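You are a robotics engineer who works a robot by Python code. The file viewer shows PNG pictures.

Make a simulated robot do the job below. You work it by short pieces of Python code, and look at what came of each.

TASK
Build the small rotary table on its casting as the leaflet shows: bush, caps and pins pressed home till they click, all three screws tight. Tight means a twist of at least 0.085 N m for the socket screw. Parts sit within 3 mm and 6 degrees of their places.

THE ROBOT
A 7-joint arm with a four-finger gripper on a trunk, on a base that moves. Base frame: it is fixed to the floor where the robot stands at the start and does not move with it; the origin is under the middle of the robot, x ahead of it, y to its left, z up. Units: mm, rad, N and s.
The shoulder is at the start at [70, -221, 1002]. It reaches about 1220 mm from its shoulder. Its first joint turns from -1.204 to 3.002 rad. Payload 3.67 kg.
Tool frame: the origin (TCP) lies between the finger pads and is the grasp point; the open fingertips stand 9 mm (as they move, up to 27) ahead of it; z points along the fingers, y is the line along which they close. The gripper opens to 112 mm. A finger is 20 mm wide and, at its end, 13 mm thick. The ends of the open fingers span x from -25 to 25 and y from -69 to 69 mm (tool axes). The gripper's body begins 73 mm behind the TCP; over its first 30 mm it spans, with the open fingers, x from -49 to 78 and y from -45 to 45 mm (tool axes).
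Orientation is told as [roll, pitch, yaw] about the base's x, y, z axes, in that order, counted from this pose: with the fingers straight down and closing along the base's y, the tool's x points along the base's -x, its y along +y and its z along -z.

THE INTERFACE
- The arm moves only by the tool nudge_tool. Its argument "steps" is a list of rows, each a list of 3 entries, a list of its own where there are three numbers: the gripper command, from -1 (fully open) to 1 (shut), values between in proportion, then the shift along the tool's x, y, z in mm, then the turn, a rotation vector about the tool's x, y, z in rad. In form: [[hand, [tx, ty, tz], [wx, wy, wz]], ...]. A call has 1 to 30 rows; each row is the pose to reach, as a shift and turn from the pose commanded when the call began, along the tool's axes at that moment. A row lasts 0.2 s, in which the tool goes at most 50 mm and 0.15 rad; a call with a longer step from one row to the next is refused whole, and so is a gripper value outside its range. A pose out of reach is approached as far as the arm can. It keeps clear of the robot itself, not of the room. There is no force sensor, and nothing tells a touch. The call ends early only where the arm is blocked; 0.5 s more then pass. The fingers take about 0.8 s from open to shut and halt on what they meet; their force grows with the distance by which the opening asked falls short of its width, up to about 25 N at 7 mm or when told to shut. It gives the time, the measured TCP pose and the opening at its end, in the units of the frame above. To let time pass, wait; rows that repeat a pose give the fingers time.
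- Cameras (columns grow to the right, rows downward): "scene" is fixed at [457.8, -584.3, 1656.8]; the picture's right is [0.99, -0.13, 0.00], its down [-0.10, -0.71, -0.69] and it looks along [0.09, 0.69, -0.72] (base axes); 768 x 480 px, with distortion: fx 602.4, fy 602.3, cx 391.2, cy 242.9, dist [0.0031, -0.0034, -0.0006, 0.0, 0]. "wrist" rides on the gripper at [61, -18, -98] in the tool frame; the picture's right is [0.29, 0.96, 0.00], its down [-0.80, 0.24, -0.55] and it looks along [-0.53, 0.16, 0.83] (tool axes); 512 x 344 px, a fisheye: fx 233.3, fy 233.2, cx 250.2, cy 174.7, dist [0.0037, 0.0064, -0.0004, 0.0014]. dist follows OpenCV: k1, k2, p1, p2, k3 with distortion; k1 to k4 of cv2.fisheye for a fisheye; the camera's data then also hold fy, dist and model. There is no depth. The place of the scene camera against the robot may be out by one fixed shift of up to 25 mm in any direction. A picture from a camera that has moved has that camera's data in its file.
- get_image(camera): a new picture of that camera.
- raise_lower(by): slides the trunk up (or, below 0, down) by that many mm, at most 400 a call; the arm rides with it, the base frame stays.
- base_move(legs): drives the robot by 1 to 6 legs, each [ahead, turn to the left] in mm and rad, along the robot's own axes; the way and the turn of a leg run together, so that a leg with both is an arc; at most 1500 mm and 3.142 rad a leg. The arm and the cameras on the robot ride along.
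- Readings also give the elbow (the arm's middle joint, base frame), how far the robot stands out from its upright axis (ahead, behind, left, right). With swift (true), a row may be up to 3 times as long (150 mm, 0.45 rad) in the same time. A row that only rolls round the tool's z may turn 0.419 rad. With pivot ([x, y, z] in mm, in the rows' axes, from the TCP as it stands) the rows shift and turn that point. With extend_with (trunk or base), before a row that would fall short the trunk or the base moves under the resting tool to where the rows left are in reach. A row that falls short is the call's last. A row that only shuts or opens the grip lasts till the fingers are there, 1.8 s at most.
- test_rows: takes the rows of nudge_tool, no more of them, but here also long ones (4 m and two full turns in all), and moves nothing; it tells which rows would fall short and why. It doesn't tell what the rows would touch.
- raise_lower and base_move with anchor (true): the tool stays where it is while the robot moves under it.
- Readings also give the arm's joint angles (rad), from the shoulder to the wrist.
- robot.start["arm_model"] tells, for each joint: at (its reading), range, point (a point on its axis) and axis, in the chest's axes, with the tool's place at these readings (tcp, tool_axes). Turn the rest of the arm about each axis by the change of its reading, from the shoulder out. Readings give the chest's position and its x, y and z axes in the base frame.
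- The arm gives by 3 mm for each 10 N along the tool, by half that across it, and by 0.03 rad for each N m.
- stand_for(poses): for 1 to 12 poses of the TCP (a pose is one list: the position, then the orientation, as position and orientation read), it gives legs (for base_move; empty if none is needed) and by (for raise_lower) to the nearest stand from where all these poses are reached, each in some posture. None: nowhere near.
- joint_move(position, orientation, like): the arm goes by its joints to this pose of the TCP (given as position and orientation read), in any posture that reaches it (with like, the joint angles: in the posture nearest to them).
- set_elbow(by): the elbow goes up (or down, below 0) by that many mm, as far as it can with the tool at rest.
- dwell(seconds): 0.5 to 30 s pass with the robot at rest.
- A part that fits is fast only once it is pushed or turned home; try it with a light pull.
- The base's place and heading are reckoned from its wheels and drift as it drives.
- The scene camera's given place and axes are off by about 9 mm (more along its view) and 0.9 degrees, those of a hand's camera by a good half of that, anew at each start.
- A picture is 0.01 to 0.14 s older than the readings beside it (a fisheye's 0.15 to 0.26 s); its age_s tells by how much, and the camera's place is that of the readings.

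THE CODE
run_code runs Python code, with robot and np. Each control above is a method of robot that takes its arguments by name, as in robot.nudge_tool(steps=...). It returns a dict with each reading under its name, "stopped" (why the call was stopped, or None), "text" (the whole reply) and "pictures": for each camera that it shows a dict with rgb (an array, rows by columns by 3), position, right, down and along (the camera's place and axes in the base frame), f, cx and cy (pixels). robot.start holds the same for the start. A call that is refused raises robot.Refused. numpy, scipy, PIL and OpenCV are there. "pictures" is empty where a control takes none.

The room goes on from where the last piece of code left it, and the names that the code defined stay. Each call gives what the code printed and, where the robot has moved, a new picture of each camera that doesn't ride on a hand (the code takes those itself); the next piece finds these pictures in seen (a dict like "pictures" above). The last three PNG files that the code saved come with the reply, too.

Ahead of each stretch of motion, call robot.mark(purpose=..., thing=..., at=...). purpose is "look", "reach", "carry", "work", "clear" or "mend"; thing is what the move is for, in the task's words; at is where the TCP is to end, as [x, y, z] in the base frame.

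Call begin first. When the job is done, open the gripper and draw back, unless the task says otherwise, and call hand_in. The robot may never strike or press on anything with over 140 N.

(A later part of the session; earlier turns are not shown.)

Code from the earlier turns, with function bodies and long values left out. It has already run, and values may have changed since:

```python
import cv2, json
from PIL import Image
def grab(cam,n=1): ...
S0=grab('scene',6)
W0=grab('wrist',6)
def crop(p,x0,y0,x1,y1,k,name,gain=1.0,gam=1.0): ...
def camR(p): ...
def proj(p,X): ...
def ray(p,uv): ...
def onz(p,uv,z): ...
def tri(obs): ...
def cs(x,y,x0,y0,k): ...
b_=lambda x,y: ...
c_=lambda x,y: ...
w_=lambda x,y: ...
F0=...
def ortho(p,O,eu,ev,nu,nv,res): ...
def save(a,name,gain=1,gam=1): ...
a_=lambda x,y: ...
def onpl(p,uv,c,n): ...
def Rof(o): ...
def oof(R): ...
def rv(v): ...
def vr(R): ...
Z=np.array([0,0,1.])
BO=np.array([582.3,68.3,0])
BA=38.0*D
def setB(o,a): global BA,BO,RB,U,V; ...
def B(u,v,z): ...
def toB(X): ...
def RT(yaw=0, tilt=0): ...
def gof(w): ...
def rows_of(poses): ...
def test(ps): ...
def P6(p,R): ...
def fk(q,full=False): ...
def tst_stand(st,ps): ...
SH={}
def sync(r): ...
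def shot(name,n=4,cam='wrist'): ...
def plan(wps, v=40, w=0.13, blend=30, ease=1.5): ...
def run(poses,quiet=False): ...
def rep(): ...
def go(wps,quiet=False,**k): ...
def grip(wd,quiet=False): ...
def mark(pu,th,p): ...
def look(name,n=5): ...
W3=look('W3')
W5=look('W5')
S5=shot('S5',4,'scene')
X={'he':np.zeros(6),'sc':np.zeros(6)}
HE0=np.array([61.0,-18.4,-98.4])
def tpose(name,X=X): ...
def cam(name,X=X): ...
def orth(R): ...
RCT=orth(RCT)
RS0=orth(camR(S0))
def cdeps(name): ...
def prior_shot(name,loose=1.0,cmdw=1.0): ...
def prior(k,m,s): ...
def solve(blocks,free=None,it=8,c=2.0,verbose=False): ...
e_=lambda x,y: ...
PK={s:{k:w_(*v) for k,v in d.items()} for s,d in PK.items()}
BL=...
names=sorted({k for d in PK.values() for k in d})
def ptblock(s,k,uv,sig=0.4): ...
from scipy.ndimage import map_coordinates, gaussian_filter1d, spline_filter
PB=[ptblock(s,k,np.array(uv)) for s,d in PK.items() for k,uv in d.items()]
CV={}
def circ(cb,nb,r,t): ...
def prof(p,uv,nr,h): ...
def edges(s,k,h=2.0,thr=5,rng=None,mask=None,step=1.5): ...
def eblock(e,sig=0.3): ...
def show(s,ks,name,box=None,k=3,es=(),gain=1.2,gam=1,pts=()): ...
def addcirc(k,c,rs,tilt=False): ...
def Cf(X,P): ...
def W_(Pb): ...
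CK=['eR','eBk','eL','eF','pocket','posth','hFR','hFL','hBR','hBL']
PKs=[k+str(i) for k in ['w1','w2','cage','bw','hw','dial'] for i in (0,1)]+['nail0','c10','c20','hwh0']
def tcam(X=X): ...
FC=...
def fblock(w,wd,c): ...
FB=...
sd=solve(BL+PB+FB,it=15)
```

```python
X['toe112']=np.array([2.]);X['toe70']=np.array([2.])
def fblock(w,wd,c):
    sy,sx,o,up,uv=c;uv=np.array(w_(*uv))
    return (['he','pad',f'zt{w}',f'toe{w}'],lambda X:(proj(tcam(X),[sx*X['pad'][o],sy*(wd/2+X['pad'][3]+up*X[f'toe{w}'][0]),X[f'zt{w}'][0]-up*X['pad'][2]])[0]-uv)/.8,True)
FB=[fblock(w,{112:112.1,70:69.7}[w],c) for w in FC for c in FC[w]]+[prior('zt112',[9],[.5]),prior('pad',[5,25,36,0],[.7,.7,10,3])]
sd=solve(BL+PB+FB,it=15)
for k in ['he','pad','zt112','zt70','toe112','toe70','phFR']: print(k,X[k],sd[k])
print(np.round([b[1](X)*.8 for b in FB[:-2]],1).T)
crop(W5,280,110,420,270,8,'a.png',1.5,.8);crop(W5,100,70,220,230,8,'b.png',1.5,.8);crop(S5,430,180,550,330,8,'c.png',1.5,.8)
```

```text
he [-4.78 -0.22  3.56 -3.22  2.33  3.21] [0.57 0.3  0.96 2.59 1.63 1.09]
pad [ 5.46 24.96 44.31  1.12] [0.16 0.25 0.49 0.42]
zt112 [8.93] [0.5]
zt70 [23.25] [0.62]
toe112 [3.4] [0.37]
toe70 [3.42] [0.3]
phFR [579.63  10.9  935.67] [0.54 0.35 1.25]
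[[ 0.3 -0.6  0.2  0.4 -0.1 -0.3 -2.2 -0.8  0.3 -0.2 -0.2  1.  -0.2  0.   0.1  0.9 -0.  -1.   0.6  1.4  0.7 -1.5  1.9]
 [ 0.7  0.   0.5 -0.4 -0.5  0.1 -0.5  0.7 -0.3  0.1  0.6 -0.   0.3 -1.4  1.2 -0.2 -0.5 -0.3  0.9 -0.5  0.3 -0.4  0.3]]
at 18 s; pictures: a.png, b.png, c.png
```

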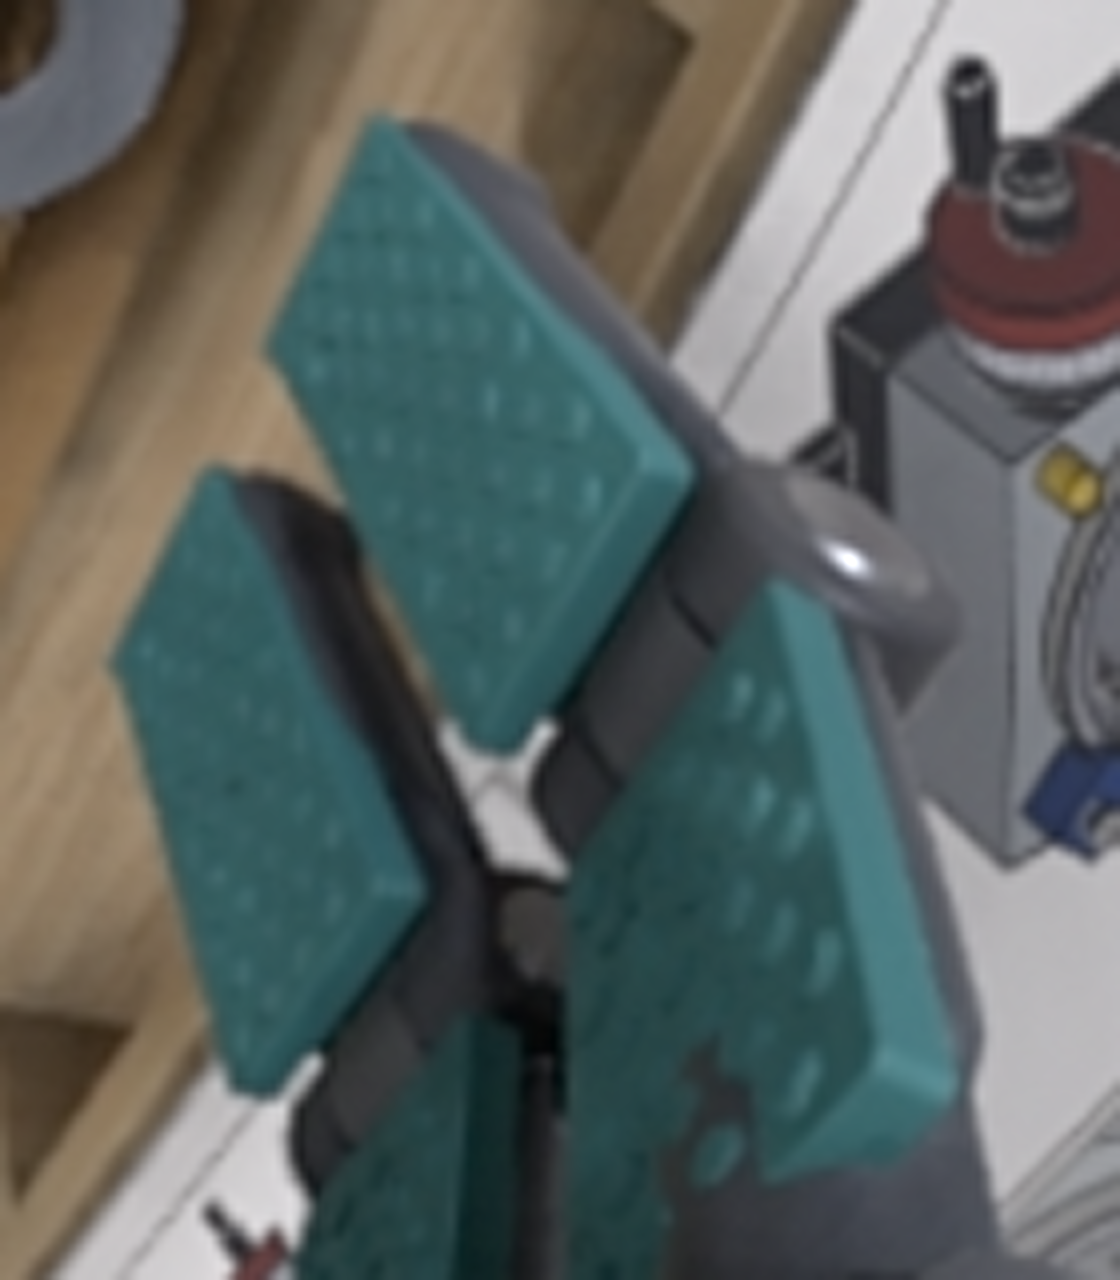

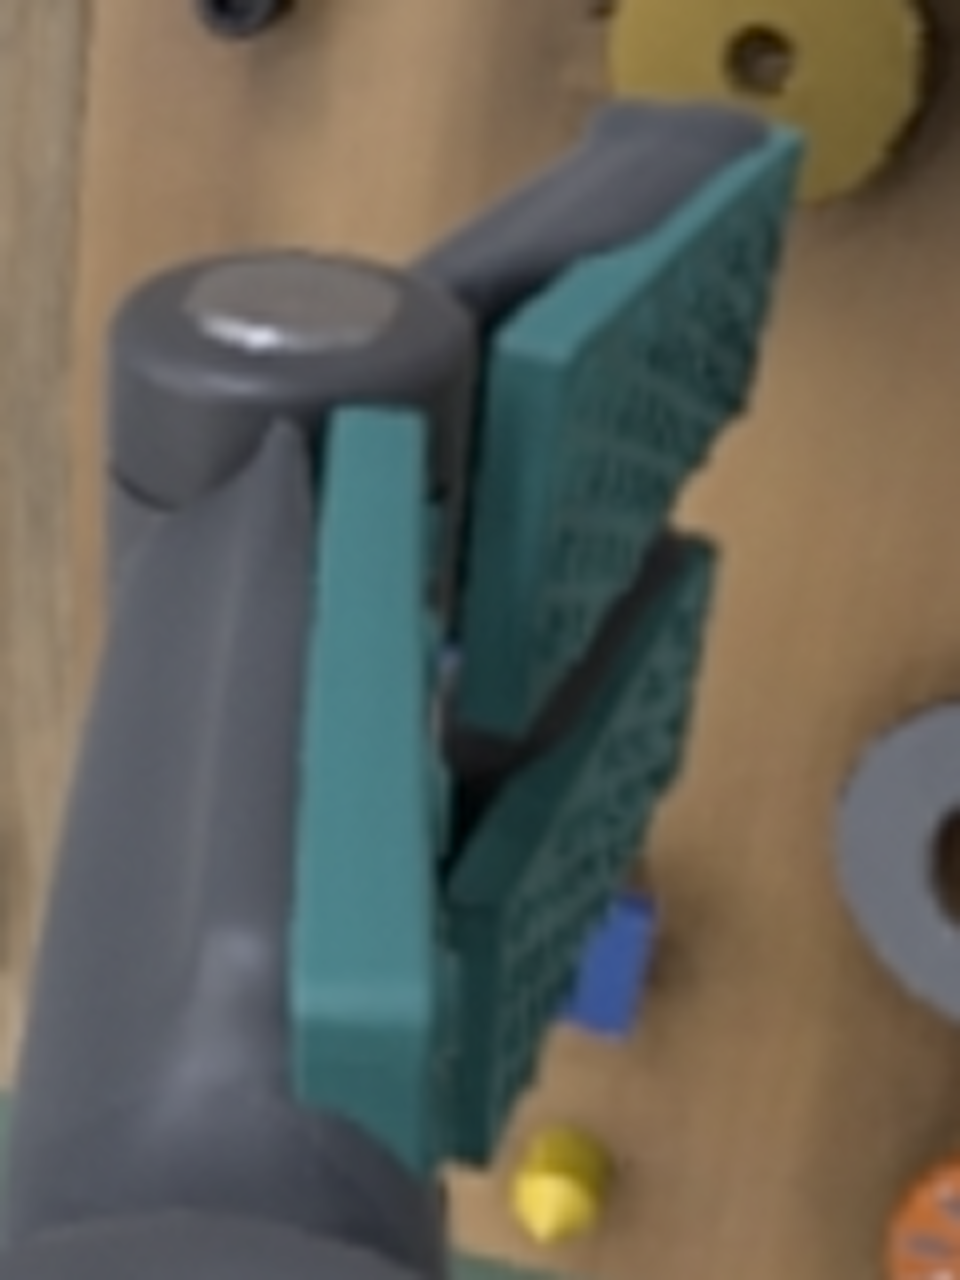

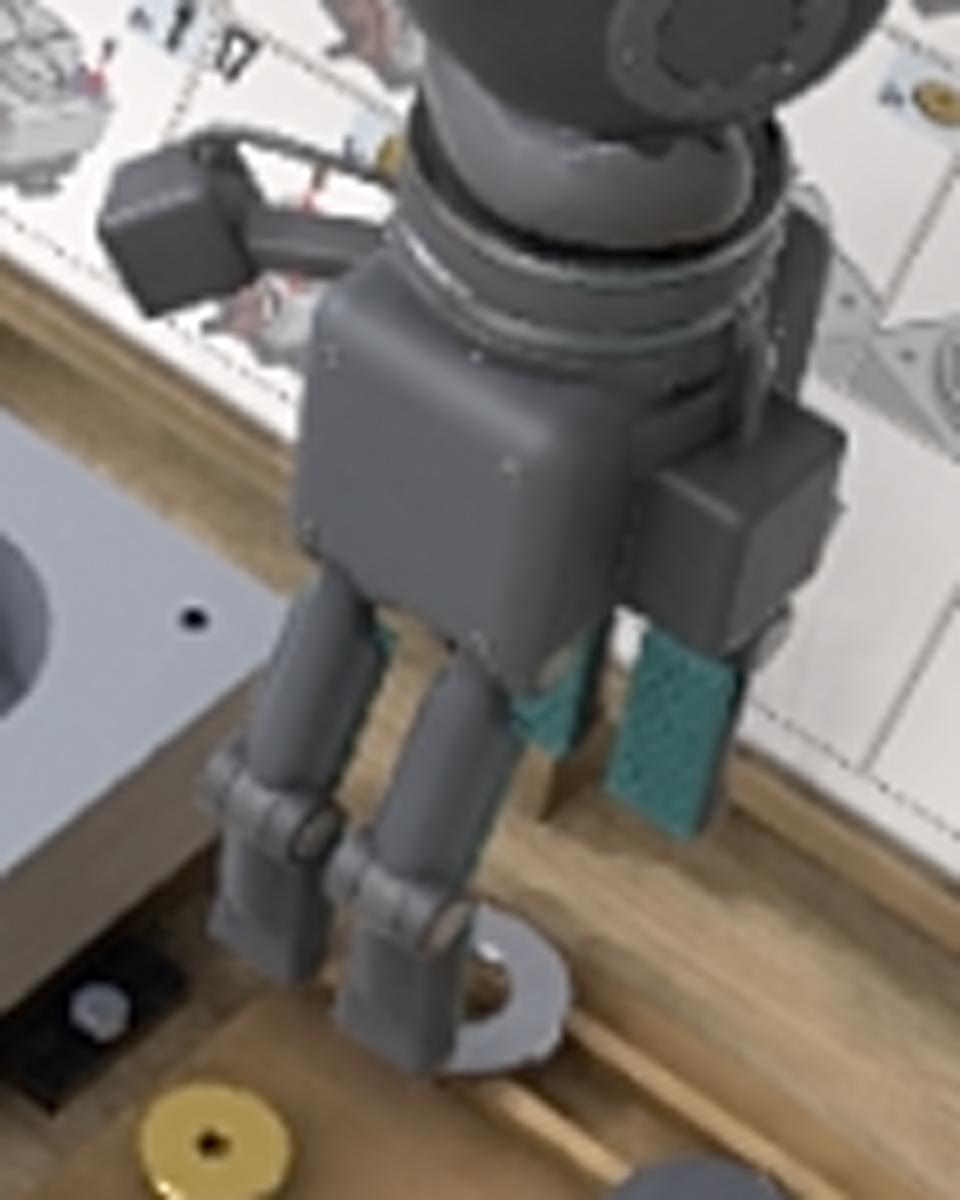

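```python
def zt(w): return 27-55+np.sqrt(55**2-(w/2-15)**2)
BODY=np.array([(0,344),(20,300),(45,272),(70,248),(85,226),(110,218),(140,219),(165,232),(178,255),(180,268),(195,264),(280,275),(375,282),(385,266),(410,262),(432,280),(450,310),(470,344)])
def gmask(w,mar=2):
    m=np.zeros((344,512),np.uint8);c=tcam();z=zt(w);h=w/2
    def hull(P):
        P=np.array(P,float);Q=np.concatenate([P]+[(P[:,None]*t+P[None]*(1-t)).reshape(-1,3) for t in (.25,.5)]);cv2.fillConvexPoly(m,cv2.convexHull(proj(c,Q).round().astype(np.int32)),1)
    for sy in(-1,1):
        for xs in((5,25),(-25,-5)):
            hull([(x,sy*y,zz) for x in xs for y in(h,h+14) for zz in(z,z-45)])
            hull([(x+np.sign(x-np.mean(xs))*2,sy*y,zz) for x in xs for y in(h+3,h+20) for zz in(z-38,z-55)])
            hull([(x,sy*y,zz) for x in xs for y,zz in((h,z-48),(h+19,z-48),(14,-76),(36,-76))])
    cv2.fillPoly(m,[BODY.astype(np.int32)],1)
    return cv2.dilate(m,np.ones((2*mar+1,2*mar+1),np.uint8))>0
for s in SH:
    if SH[s]['cam']=='wrist': SH[s]['mask']=gmask(SH[s]['open'])
a=W5['rgb'].copy();a[W5['mask']]*=.5;b=W3['rgb'].copy();b[W3['mask']]*=.5;save(np.hstack([a,b]),'c.png',1.5)
def settle(b):  # drop the point features, keep their help as a start
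    return b
sd=solve(BL+PB+FB,it=10)
X['C'][:3]=toB(X['ppost'])-Z*12.5;X['Cp'][0]=37
for k in ['hFR','hFL','hBR','hBL']: X[k][:2]=toB(X['p'+k])[:2]
for k in ['w1','w2','cage','bw','hw','dial','nail','c1','c2','hwh']: X[k]=toB(X['p'+k])
for k in ['w1','w2','cage']: X[k+'_r0'][0]=21.5;X[k+'_r1'][0]=10
VIS={'S1':CK+PKs,'W0':CK+PKs,'W2':['eL','eF','hFR','hFL','hw0','hw1','hwh0','dial0','dial1'],'W3':CK+PKs,'W4':CK+PKs,'W5':['eR','eBk','hBR','w10','w11','w20','w21','cage0','cage1','bw0','bw1','nail0'],'W1':['hw0','hw1','hwh0']}
for h in (2.5,1.5,1.2):
    ES=[e for e in (edges(s,k,h) for s in VIS for k in VIS[s]) if e]
    ES=[e for e in ES if len(e['t'])>=4]
    EB=[eblock(e,.5) for e in ES]
    sd=solve(BL+PB+FB+EB,it=6)
    print(np.median(np.abs(np.concatenate([b[1](X) for b in EB])))*.5)
for k in sd:
    if k[0]!='p': print(k,X[k],sd[k])
show('W4',[],'a.png',es=ES);show('S1',[],'b.png',(330,200,600,420),5,es=ES)
```

```text
0.12935684998205146
0.1280170008596329
0.12661842730569406
he [-5.84 -0.23  3.55  3.77  5.25  2.74] [0.44 0.23 0.93 1.25 1.08 0.97]
sc [22.3  10.06 -4.16  5.07  3.14 16.14] [1.57 1.35 1.69 1.4  1.39 1.31]
TW3 [-0.65  1.72  0.59  1.03 -0.93  2.06] [0.25 0.3  0.25 0.96 0.96 0.75]
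TW4 [-0.3   0.22 -1.01  3.51  1.57 -0.55] [0.28 0.29 0.27 0.97 0.99 0.78]
TW5 [ 0.52  1.15 -0.25  0.78 -4.21  5.2 ] [0.31 0.36 0.27 1.2  1.11 0.84]
TW2 [-0.24  0.14 -0.14 -0.63 -1.9   0.01] [0.32 0.32 0.31 1.09 1.11 0.84]
TW1 [-0.02  0.02 -0.6   1.14 -1.04  0.61] [0.41 0.42 0.42 1.16 1.15 1.  ]
TW0 [ 3.67 13.83  0.63 -2.3   2.06 16.1 ] [0.67 0.59 0.46 1.82 2.19 0.9 ]
zt112 [8.94] [0.5]
toe112 [3.06] [0.35]
zt70 [23.36] [0.62]
toe70 [3.41] [0.3]
C [ -0.85   1.02 934.96   4.93] [0.31 0.48 1.09 1.2 ]
Cd [64.73 64.63 65.26 65.13] [0.13 0.14 0.13 0.13]
Cp [37.65] [0.07]
Cpost [12.09  2.81  8.7 ] [    0.18     0.09 10000.  ]
hFR [ 49.53 -52.82   2.84] [0.34 0.42 0.07]
hFL [-47.74 -46.17   2.72] [0.31 0.46 0.09]
hBR [46.13 48.33  2.92] [0.37 0.52 0.05]
hBL [-51.22  50.84   3.59] [0.36 0.57 0.11]
w1 [123.11  46.94 885.96] [0.46 0.51 1.15]
w1_r0 [22.17] [0.06]
w1_r1 [10.09] [0.05]
w2 [197.52  27.05 884.58] [0.55 0.49 1.15]
w2_r0 [21.89] [0.07]
w2_n [ -1.24 -29.36] [0.84 1.04]
w2_r1 [10.23] [0.07]
cage [257.25  46.81 886.2 ] [0.66 0.52 1.15]
cage_r0 [22.14] [0.08]
cage_r1 [10.02] [0.09]
bw [114.   -18.43 885.15] [0.41 0.44 1.14]
bw_r0 [14.88] [0.06]
bw_r1 [3.3] [0.08]
hw [-252.55 -101.18  873.17] [0.42 0.54 1.18]
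hw_r0 [28.32] [0.07]
hw_r1 [5.75] [0.1]
dial [-203.5    42.44  870.93] [0.39 0.65 1.2 ]
dial_r0 [26.03] [0.08]
dial_r1 [5.89] [0.13]
nail [ 97.44 -89.99 875.25] [0.4  0.44 1.24]
nail_r0 [2.52] [0.1]
c1 [180.89 -47.75 887.87] [0.54 0.47 1.26]
c1_r0 [3.05] [0.13]
c2 [222.49 -28.99 887.7 ] [0.63 0.53 1.26]
c2_r0 [3.04] [0.16]
hwh [-254.64 -121.96  874.06] [0.49 0.57 1.24]
hwh_r0 [2.7] [0.14]
at 18 s; pictures: c.png, a.png, b.png
```

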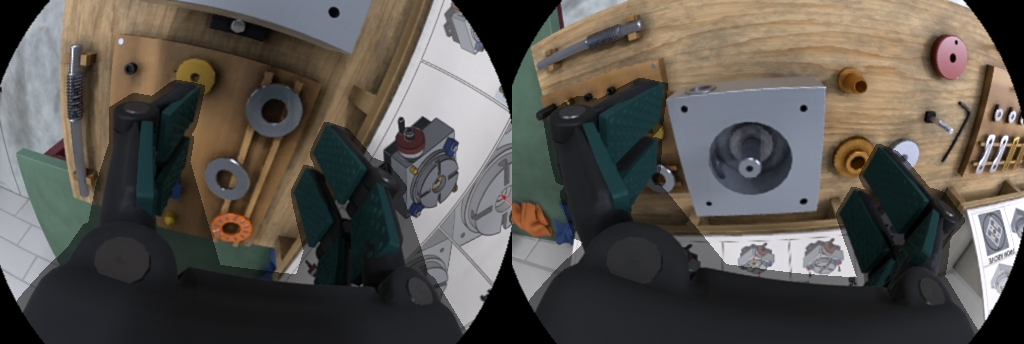

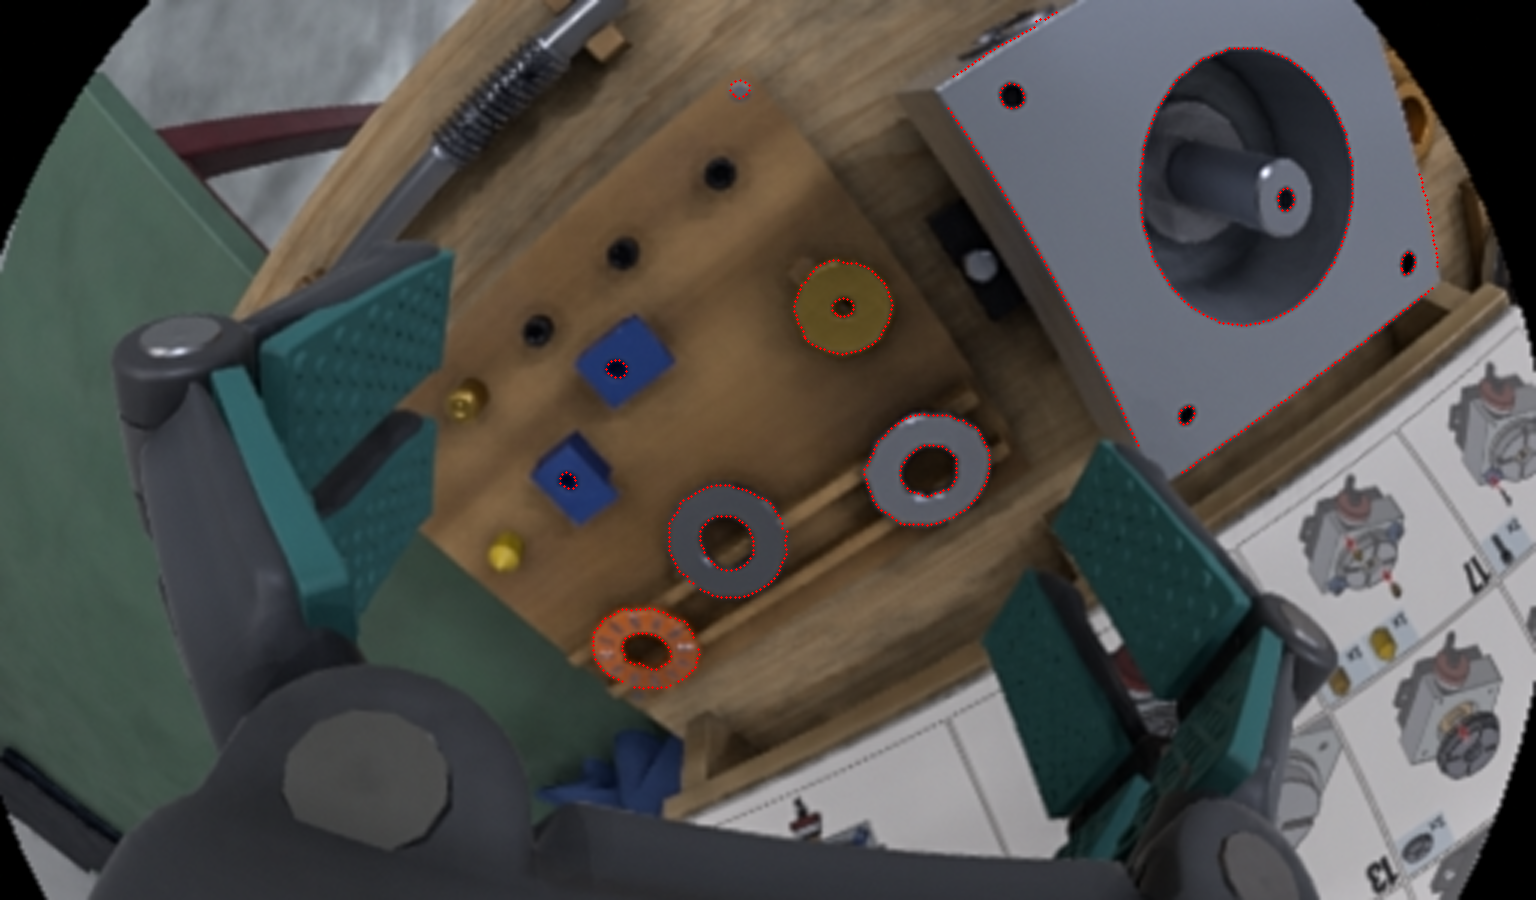

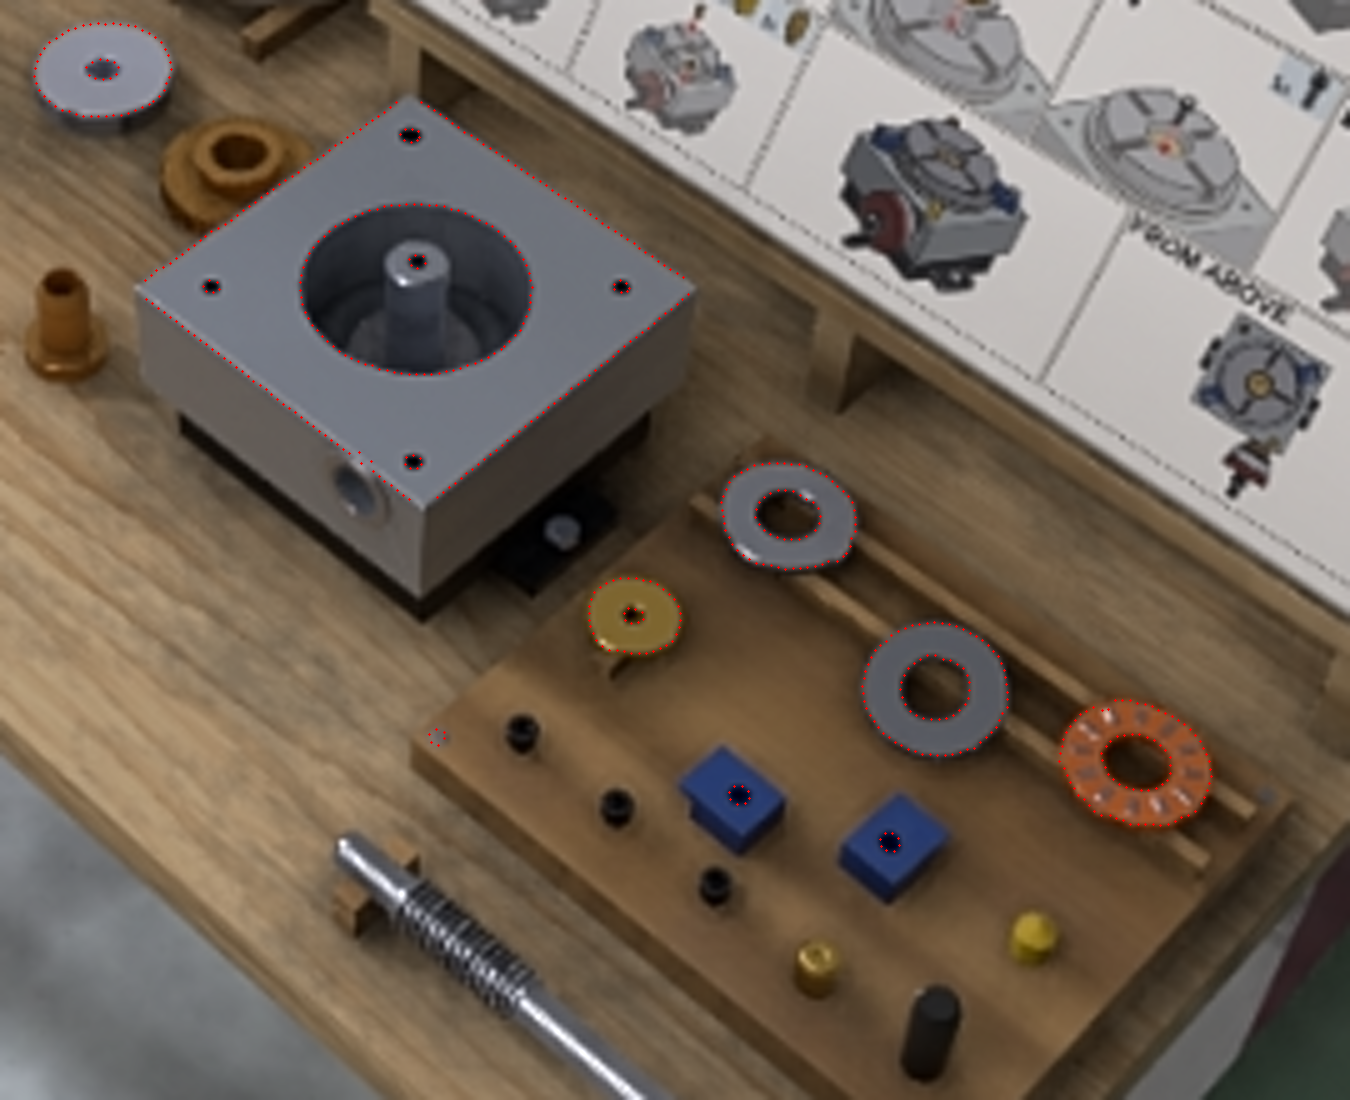

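```python
def T3(*obs):
    Xp,e=tri([(cam(s),uv) for s,uv in obs]); return toB(Xp),e
LP=[T3(('W5',w_(1267,183)),('W4',w_(1237,548)),('S1',a_(397,938))),T3(('W5',w_(1322,683)),('S1',a_(477,768))),T3(('W4',w_(1398,433)),('S1',a_(217,827))),T3(('W4',w_(948,720)),('S1',a_(690,1132))),T3(('W2',w_(489,628)),('S1',a_(22,730)))]
for l in LP: print(l)
print('table corner',T3(('W5',w_(222,590)),('W3',w_(55,140))))
print('tray corner',T3(('W5',w_(357,101)),('W4',w_(748,68)),('W3',w_(443,179)),('S1',b_(436,888))))
print('rail end',T3(('W5',w_(808,216)),('W4',w_(972,397)),('S1',b_(778,598))))
print('bench front corner',T3(('W1',w_(1141,314)),('S1',e_(5,605))))
P=np.array([l[0] for l in LP]);c=P.mean(0);n=np.linalg.svd(P-c)[2][2];n*=np.sign(n[2]);print(n,(P-c)@n)
LFc,LFn=c,n
lv=-np.cross(n,[1,0,0]);lv/=np.linalg.norm(lv)
save(ortho(cam('W5'),W_(c+np.array([30,0,0])*0+np.array([110-c[0],0,0])+lv*(-15)),U,RB@lv,1300,800,.14),'a.png',1.4)
```

```text
(array([ 41.92, 118.44, 927.77]), array([0.84, 0.68, 0.11]))
(array([  89.72,   77.23, 1041.02]), array([53.94, 10.35]))
(array([-30.97, 107.23, 938.47]), array([0.44, 0.28]))
(array([164.31, 115.18, 930.05]), array([0.28, 0.2 ]))
(array([-127.24,  110.54,  922.07]), array([0.69, 0.49]))
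table corner (array([ 309.43, -172.67,  857.33]), array([0.76, 0.69]))
tray corner (array([ 91.34, -94.42, 871.94]), array([0.4 , 0.55, 0.42, 0.03]))
rail end (array([ 96.06,  34.3 , 881.74]), array([0.91, 0.3 , 0.32]))
bench front corner (array([-876.1 , -177.89,  862.6 ]), array([0.84, 0.91]))
[-0.03  0.95  0.32] [ 3.82  0.18 -1.29 -1.93 -0.79]
at 18 s; pictures: a.png
```

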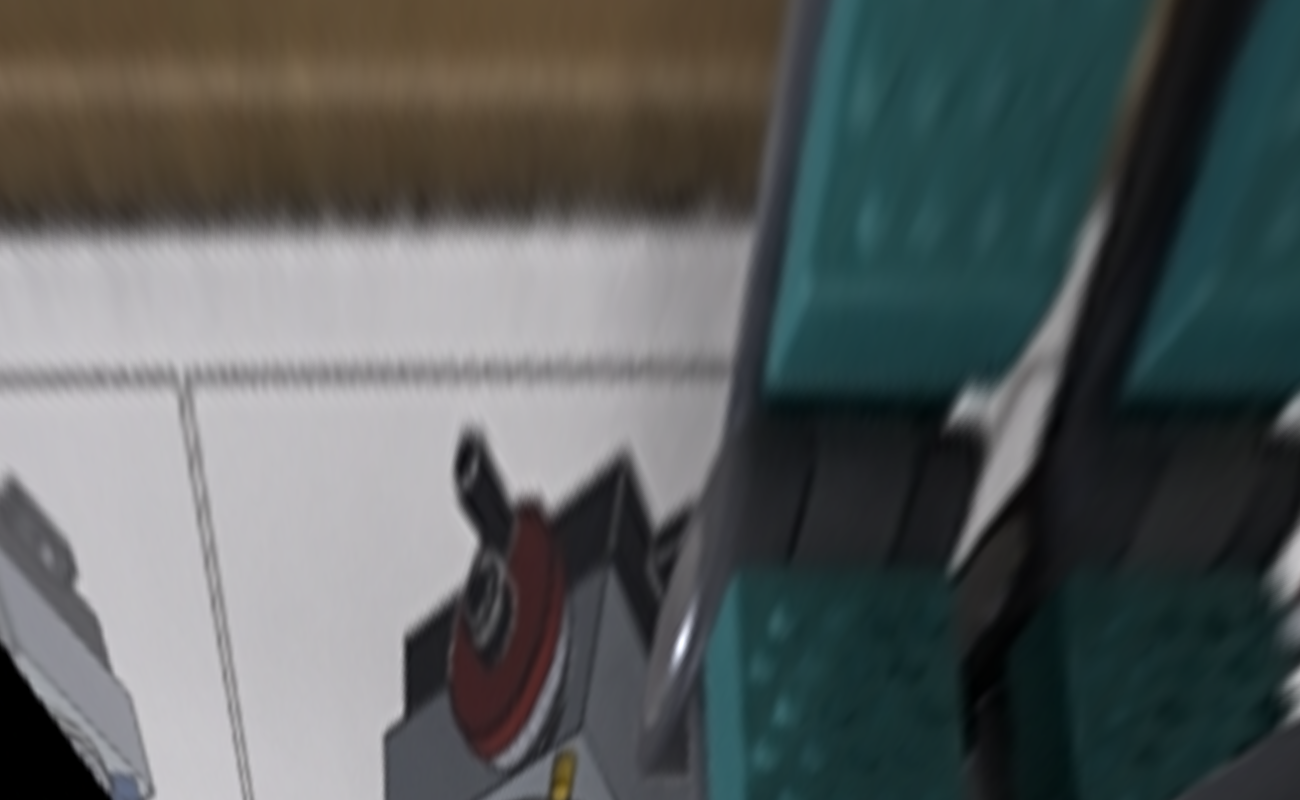

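```python
LFc=np.array([0,116,929.]);LFn=np.array([0,-.883,.469])
def leaf(s,u,d,nu,nv,res,name,gain=1.4):
    up=np.array([0,.469,.883]);a=ortho(cam(s),W_(LFc+np.array([u,0,0])+up*d),U,-RB@up,nu,nv,res)
    if name: save(a,name,gain)
    return a
def look(name,n=5):
    p=shot(name,n);p['mask']=gmask(max(p['open'],0));p['prior']=prior_shot(name);return p
def locate(s,ks,hs=(3,1.5,1.2),extra=(),free=(),quiet=False,sig=.5):
    for h in hs:
        es=[e for e in (edges(s,k,h) for k in ks) if e]
        sd=solve([SH[s]['prior']]+[eblock(e,sig) for e in es]+list(extra),free=['T'+s]+list(free),it=5)
    if not quiet:
        t,R=tpose(s);print(s,'tcp',toB(t),'d',X['T'+s][:3]@RB,'mrad',X['T'+s][3:]@RB,'sd',sd['T'+s],'res',np.median(np.abs(np.concatenate([eblock(e,sig)[1](X) for e in es])))*sig if es else None)
    return es
mark('reach','first thrust washer',B(123.1,46.9,907.5))
go([(B(123.1,46.9,907.5),RT(-90),58)],v=20);W6=look('W6')
es=locate('W6',['w10','w11','w20','w21','cage0','cage1','bw0','bw1','nail0'])
show('W6',[],'a.png',es=es)
leaf('W5',110,40,1100,800,.14,'b.png')
```

```text
t 19.3 cmd [123.1  46.9 907.5] err [-0.35  2.07  1.5 ] mrad [ 4. -3.  4.] open 57.7 q [ 2.21  0.41 -0.41  1.4   0.15 -0.75  0.96]
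W6 tcp [122.88  48.86 907.03] d [-0.22  1.96 -0.47] mrad [ 0.96 -1.59  4.36] sd [0.05 0.05 0.09 1.25 1.03 0.72] res 0.19443108381849733
at 19 s; pictures: scene, a.png, b.png
```

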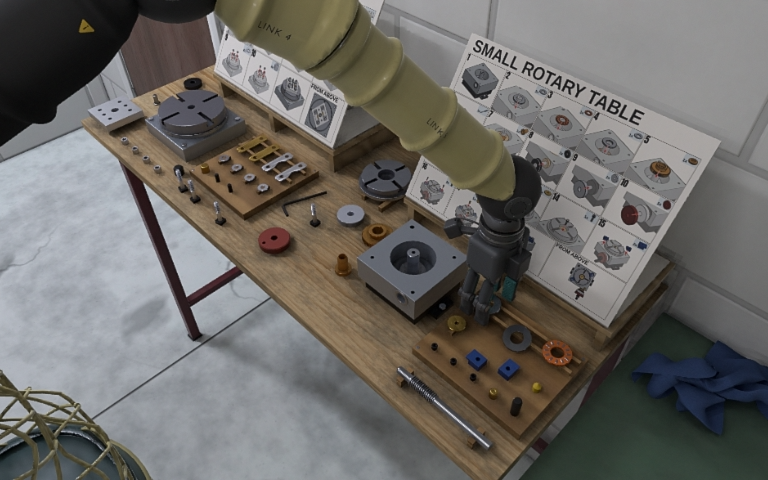

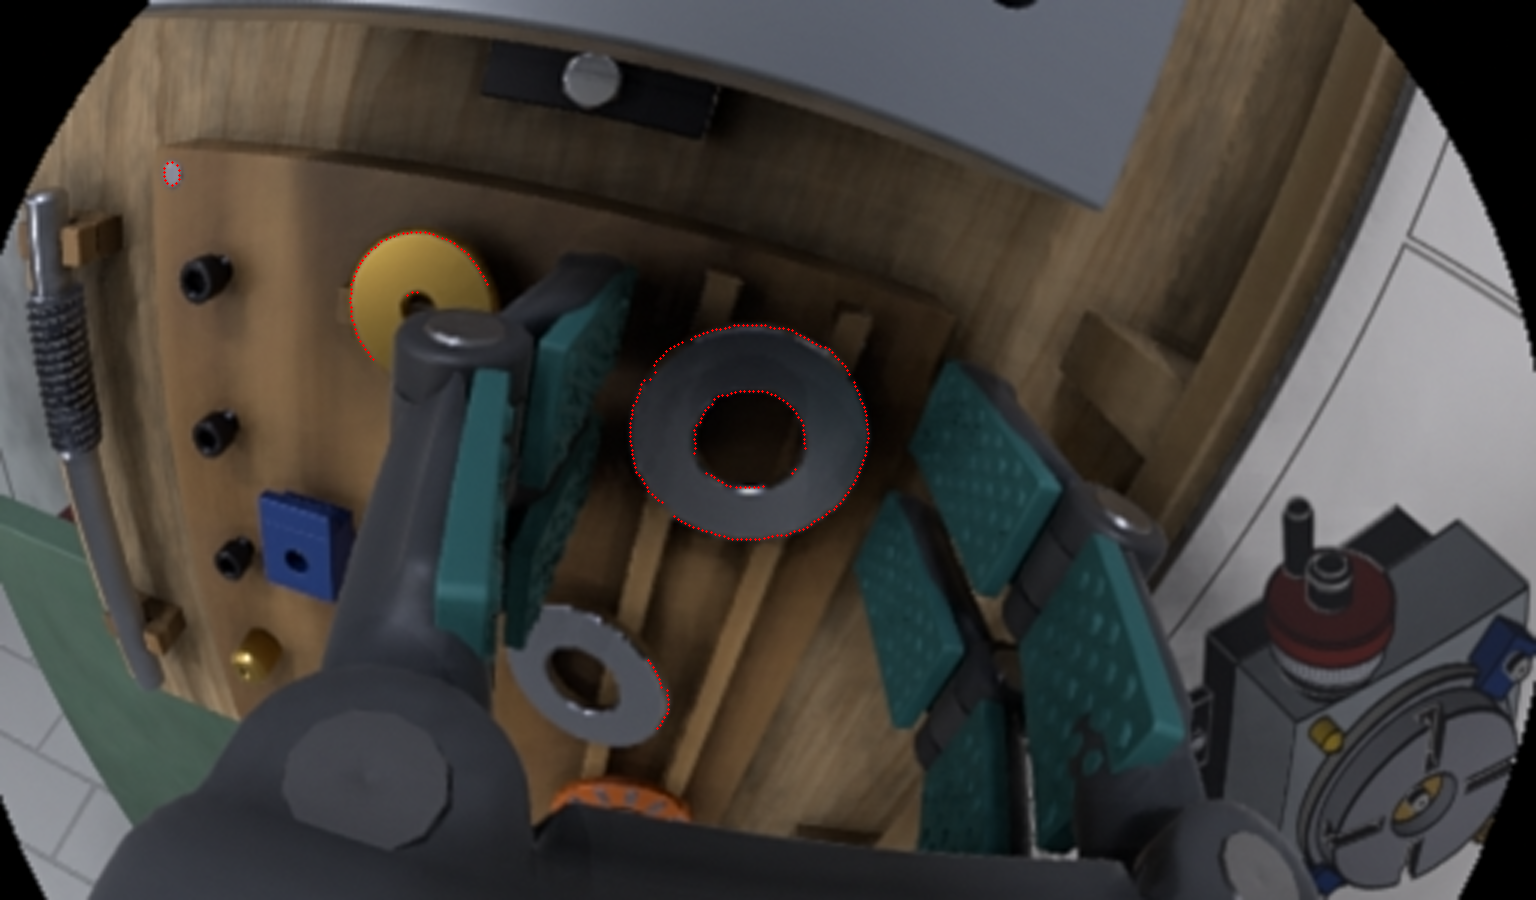

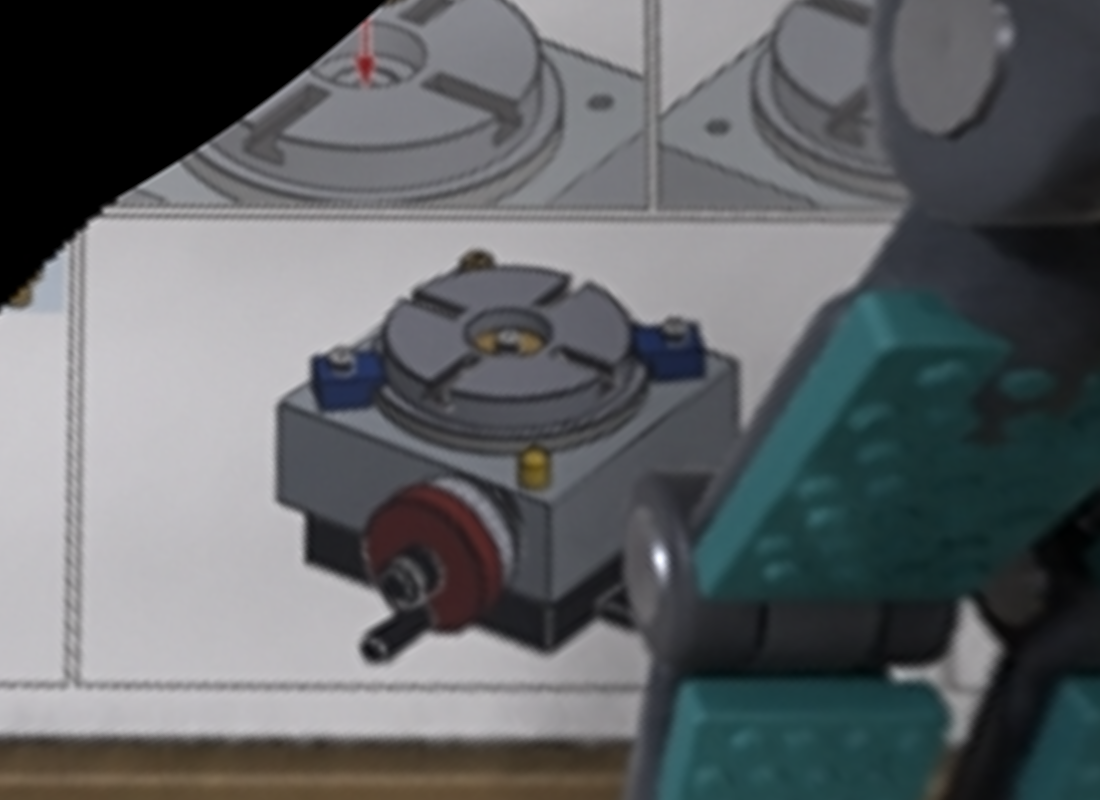

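```python
grip(34);W7=look('W7',3)
mark('carry','first thrust washer',B(-0.85,1,982))
go([(B(123,46,990),RT(-90)),(B(-0.85,1,990),RT(-60)),(B(-0.85,1,982),RT(-60))],v=30);W8=look('W8');S8=shot('S8',4,'scene')
show('W7',[],'a.png',(130,70,390,230),4);show('W8',CK,'b.png')
```

```text
t 19.8 cmd [123.1  46.9 907.5] err [-0.91  0.22  0.5 ] mrad [ 2. -1.  4.] open 41.7 q [ 2.21  0.42 -0.41  1.4   0.15 -0.75  0.96]
t 22.2 cmd [ -0.85   1.   982.  ] err [-0.87  1.06  1.3 ] mrad [1. 1. 5.] open 41.7 q [ 2.44  0.31 -0.34  1.7  -0.01 -0.68  0.67]
at 22 s; pictures: scene, a.png, b.png
```

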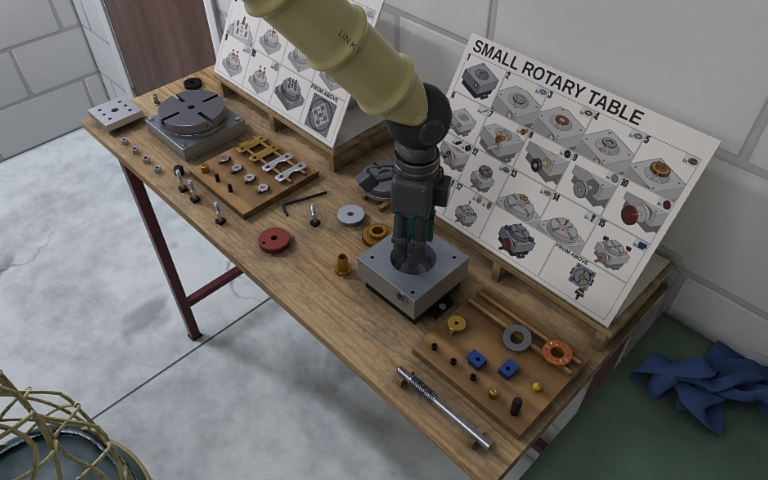

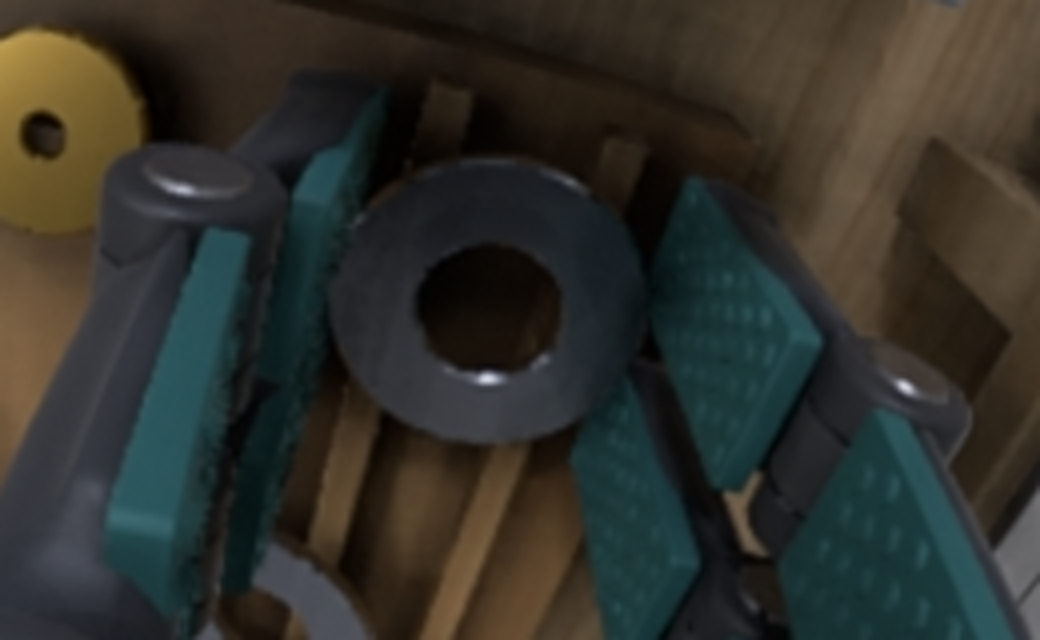

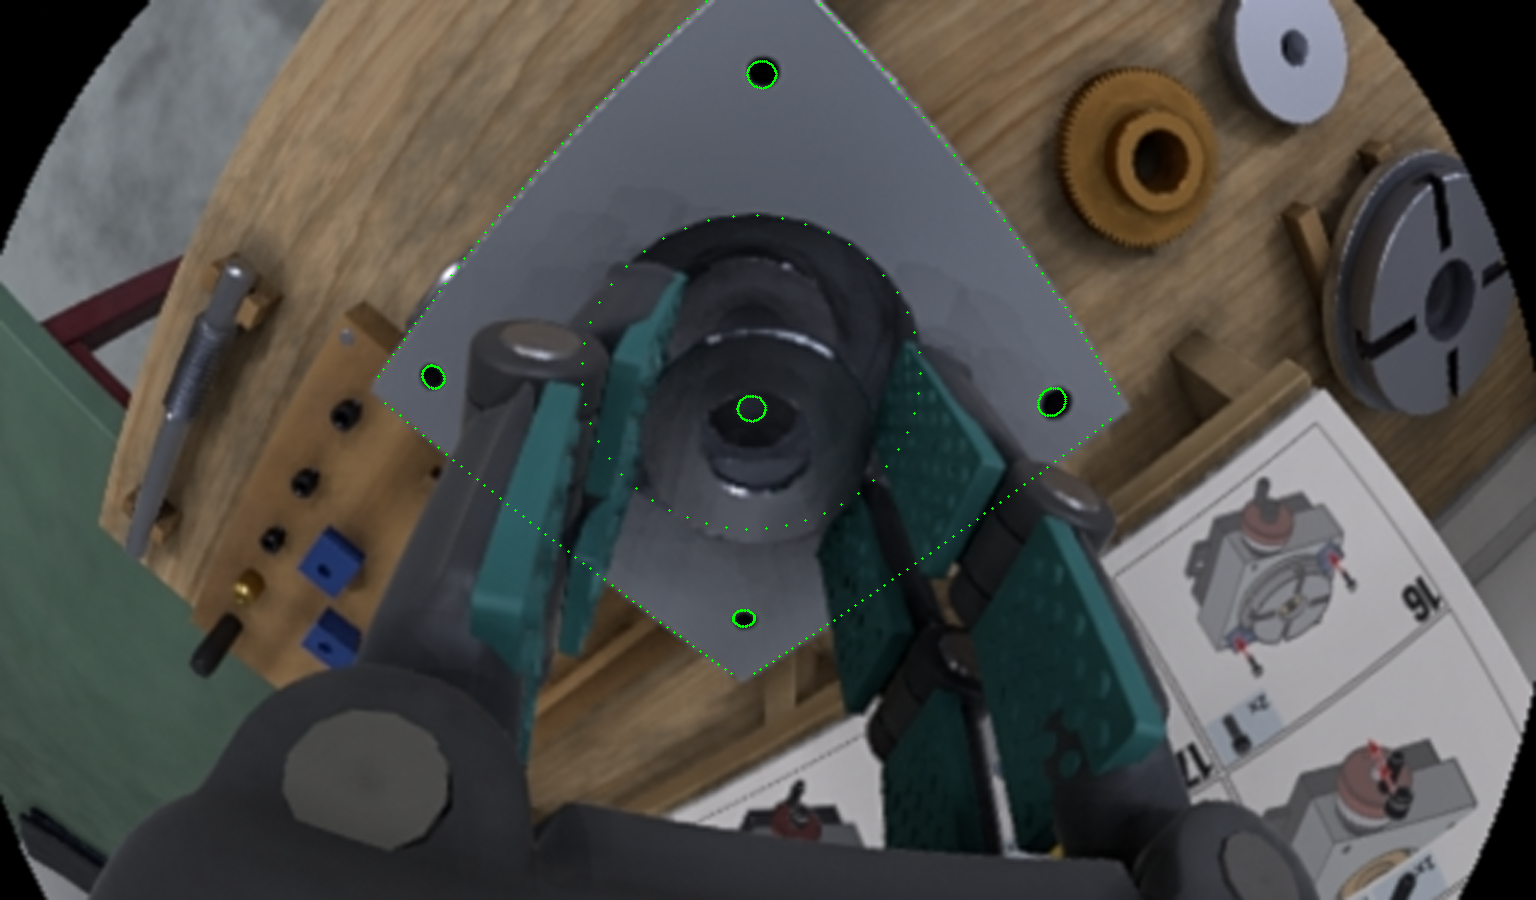

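```python
TOOLC=set()
def camk(s,k,X=X):
    if k in TOOLC and SH[s]['cam']=='wrist': return tcam(X)
    return cam(s,X)
import inspect
def edges(s,k,h=2.0,thr=5,rng=None,mask=None,step=1.5,pol=0):
    dep,fn,cl=CV[k];p=SH[s];c=camk(s,k);t0,t1=rng if rng is not None else ((0,2*np.pi) if cl else (0,1))
    t=np.linspace(t0,t1,60);uv=proj(c,fn(X,t));Ls=np.r_[0,np.cumsum(np.linalg.norm(np.diff(uv,axis=0),axis=1))]
    t=np.interp(np.arange(step/2,Ls[-1],step),Ls,t)
    if len(t)<2: return None
    uv=proj(c,fn(X,t));tg=proj(c,fn(X,t+1e-4))-uv;tg/=np.linalg.norm(tg,axis=1,keepdims=True);nr=np.stack([tg[:,1],-tg[:,0]],1)
    H_,Wd=p['rgb'].shape[:2];ok=(uv[:,0]>3)&(uv[:,0]<Wd-4)&(uv[:,1]>3)&(uv[:,1]<H_-4)
    if p['cam']=='wrist': ok&=np.hypot(uv[:,0]-p['cx'],uv[:,1]-p['cy'])<252
    m=mask if mask is not None else (p.get('hmask',p.get('mask')) if k not in TOOLC else p.get('tmask',p.get('mask')))
    if m is not None: ok&=~m[np.clip(uv[:,1].round().astype(int),0,H_-1),np.clip(uv[:,0].round().astype(int),0,Wd-1)]
    t,uv,nr=t[ok],uv[ok],nr[ok]
    if len(t)==0: return None
    ss,pr=prof(p,uv,nr,h);g=np.linalg.norm(gaussian_filter1d(pr,3,axis=1,order=1),axis=2)*8/np.sqrt(3)
    pk=np.zeros_like(g,bool);pk[:,1:-1]=(g[:,1:-1]>=g[:,:-2])&(g[:,1:-1]>g[:,2:]);pk&=np.abs(ss)<=h
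    sc=np.where(pk,g*np.exp(-.5*(ss/h/.9)**2),0);j=np.clip(sc.argmax(1),1,len(ss)-2);i=np.arange(len(t));gm=np.where(sc[i,j]>0,g[i,j],0)
    den=g[i,j-1]-2*g[i,j]+g[i,j+1];d=ss[j]+.125*np.clip(.5*(g[i,j-1]-g[i,j+1])/np.where(np.abs(den)<1e-9,-1,den),-1,1)
    ok=gm>thr
    if ok.sum()<3: return None
    return dict(s=s,k=k,t=t[ok],uv=(uv+d[:,None]*nr)[ok],nr=nr[ok],g=gm[ok])
def eblock(e,sig=0.5):
    dep,fn,cl=CV[e['k']];sg=sig*np.sqrt(1+(10/e['g'])**2);k=e['k']
    return ((['he'] if k in TOOLC else cdeps(e['s']))+dep,lambda X:((proj(camk(e['s'],k,X),fn(X,e['t']))-e['uv'])*e['nr']).sum(1)/sg,True)
def show(s,ks,name,box=None,k=3,es=(),gain=1.2,gam=1,pts=(),tpts=(),n=49):
    p=SH[s];H_,Wd=p['rgb'].shape[:2]
    if box is None: box=(0,0,Wd,min(H_,300) if p['cam']=='wrist' else H_)
    x0,y0,x1,y1=box;a=cv2.resize(p['rgb'][y0:y1,x0:x1].astype(np.float32),None,fx=k,fy=k,interpolation=cv2.INTER_CUBIC);a=np.ascontiguousarray((255*np.clip(a*gain/255,0,1)**gam).astype(np.uint8))
    tf=lambda uv:(((uv-[x0,y0])+.5)*k-.5)
    def dot(q,col):
        if np.abs(q).max()<1e4: cv2.circle(a,(int(round(q[0])),int(round(q[1]))),1,col,-1)
    for kk in ks:
        if isinstance(kk,str): dep,fn,cl=CV[kk];P_=fn(X,np.linspace(0,2*np.pi if cl else 1,n));c=camk(s,kk);col=(0,255,255) if kk in TOOLC else (0,255,0)
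        else: P_=kk;c=cam(s);col=(255,255,0)
        for q in tf(proj(c,P_)): dot(q,col)
    for e in es:
        if e and e['s']==s:
            for q in tf(e['uv']): dot(q,(255,0,0))
    for c,ps in ((cam(s),pts),(tcam(),tpts)):
        for q in ps: q=tf(proj(c,q))[0];cv2.drawMarker(a,(int(round(q[0])),int(round(q[1]))),(255,0,255),cv2.MARKER_CROSS,12,1)
    if name: Image.fromarray(a).save(name)
    return a
def circ0(c,nb,r,t):
    nb=np.asarray(nb,float);nb=nb/np.linalg.norm(nb);a=np.array([1.,0,0]) if abs(nb[0])<.9 else np.array([0,1.,0]);a=a-nb*(a@nb);a/=np.linalg.norm(a);b=np.cross(nb,a)
    return np.asarray(c)+r*(np.cos(t)[:,None]*a+np.sin(t)[:,None]*b)
def held(c,rings,tilt=(0,0)):
    # rings: (radius, offset along the part's axis); tool frame
    X['H']=np.array(c,float);X['Hn']=np.array(tilt,float);ks=[]
    for i,(r,dz) in enumerate(rings):
        k=f'H{i}';X[k+'r']=np.array([r,dz],float);TOOLC.add(k);ks.append(k)
        def fn(X,t,k=k):
            n=np.array([X['Hn'][0]/100,X['Hn'][1]/100,1]);n/=np.linalg.norm(n);return circ0(X['H']+n*X[k+'r'][1],n,X[k+'r'][0],t)
        CV[k]=(['H','Hn',k+'r'],fn,True)
    return ks
def fit(obs,free,hs=(3,1.5,1.2),extra=(),thr=5,sig=.5):
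    for h in hs:
        es=[e for e in (edges(o[0],o[1],h,thr,rng=o[2] if len(o)>2 else None) for o in obs) if e]
        sd=solve([eblock(e,sig) for e in es]+list(extra),free=free,it=6)
    print('fit res',round(np.median(np.abs(np.concatenate([eblock(e,sig)[1](X) for e in es])))*sig,3),{k:(np.round(X[k],2).tolist(),np.round(sd[k],2).tolist()) for k in sd})
    return es
def hullmask(P,c=None,mar=2):
    m=np.zeros((344,512),np.uint8);cv2.fillConvexPoly(m,cv2.convexHull(proj(c or tcam(),P).round().astype(np.int32)),1);return cv2.dilate(m,np.ones((2*mar+1,2*mar+1),np.uint8))>0
TT=np.linspace(0,2*np.pi,40)
def inbase(s,pt): t,R=tpose(s);return toB(t+R@np.asarray(pt,float))
hk=held([0,0,21],[(22.17,0),(10.09,0)])
es7=fit([('W7',k) for k in hk],['H'])
es8=fit([('W8',k) for k in hk],['H'],hs=(1.5,1.2),thr=3)
W8['hmask']=W8['mask']|hullmask(CV['H0'][1](X,TT))
e2=locate('W8',CK)
print('washer',inbase('W8',X['H']),'post',X['C'])
show('W8',hk,'a.png',(130,60,390,230),5,es=es8+e2,gain=1.8)
```

```text
fit res 0.169 {'H': ([0.18, -0.61, 20.01], [0.1, 0.06, 0.21])}
fit res 0.124 {'H': ([-0.03, -0.5, 20.32], [0.11, 0.08, 0.25])}
W8 tcp [ -1.16   2.12 982.33] d [-0.31  1.12  0.33] mrad [-1.89  0.96  5.93] sd [0.06 0.07 0.08 1.06 1.05 0.58] res 0.1612052966069229
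washer [ -0.9    1.67 962.01] post [ -0.85   1.02 934.96   4.93]
at 22 s; pictures: a.png
```

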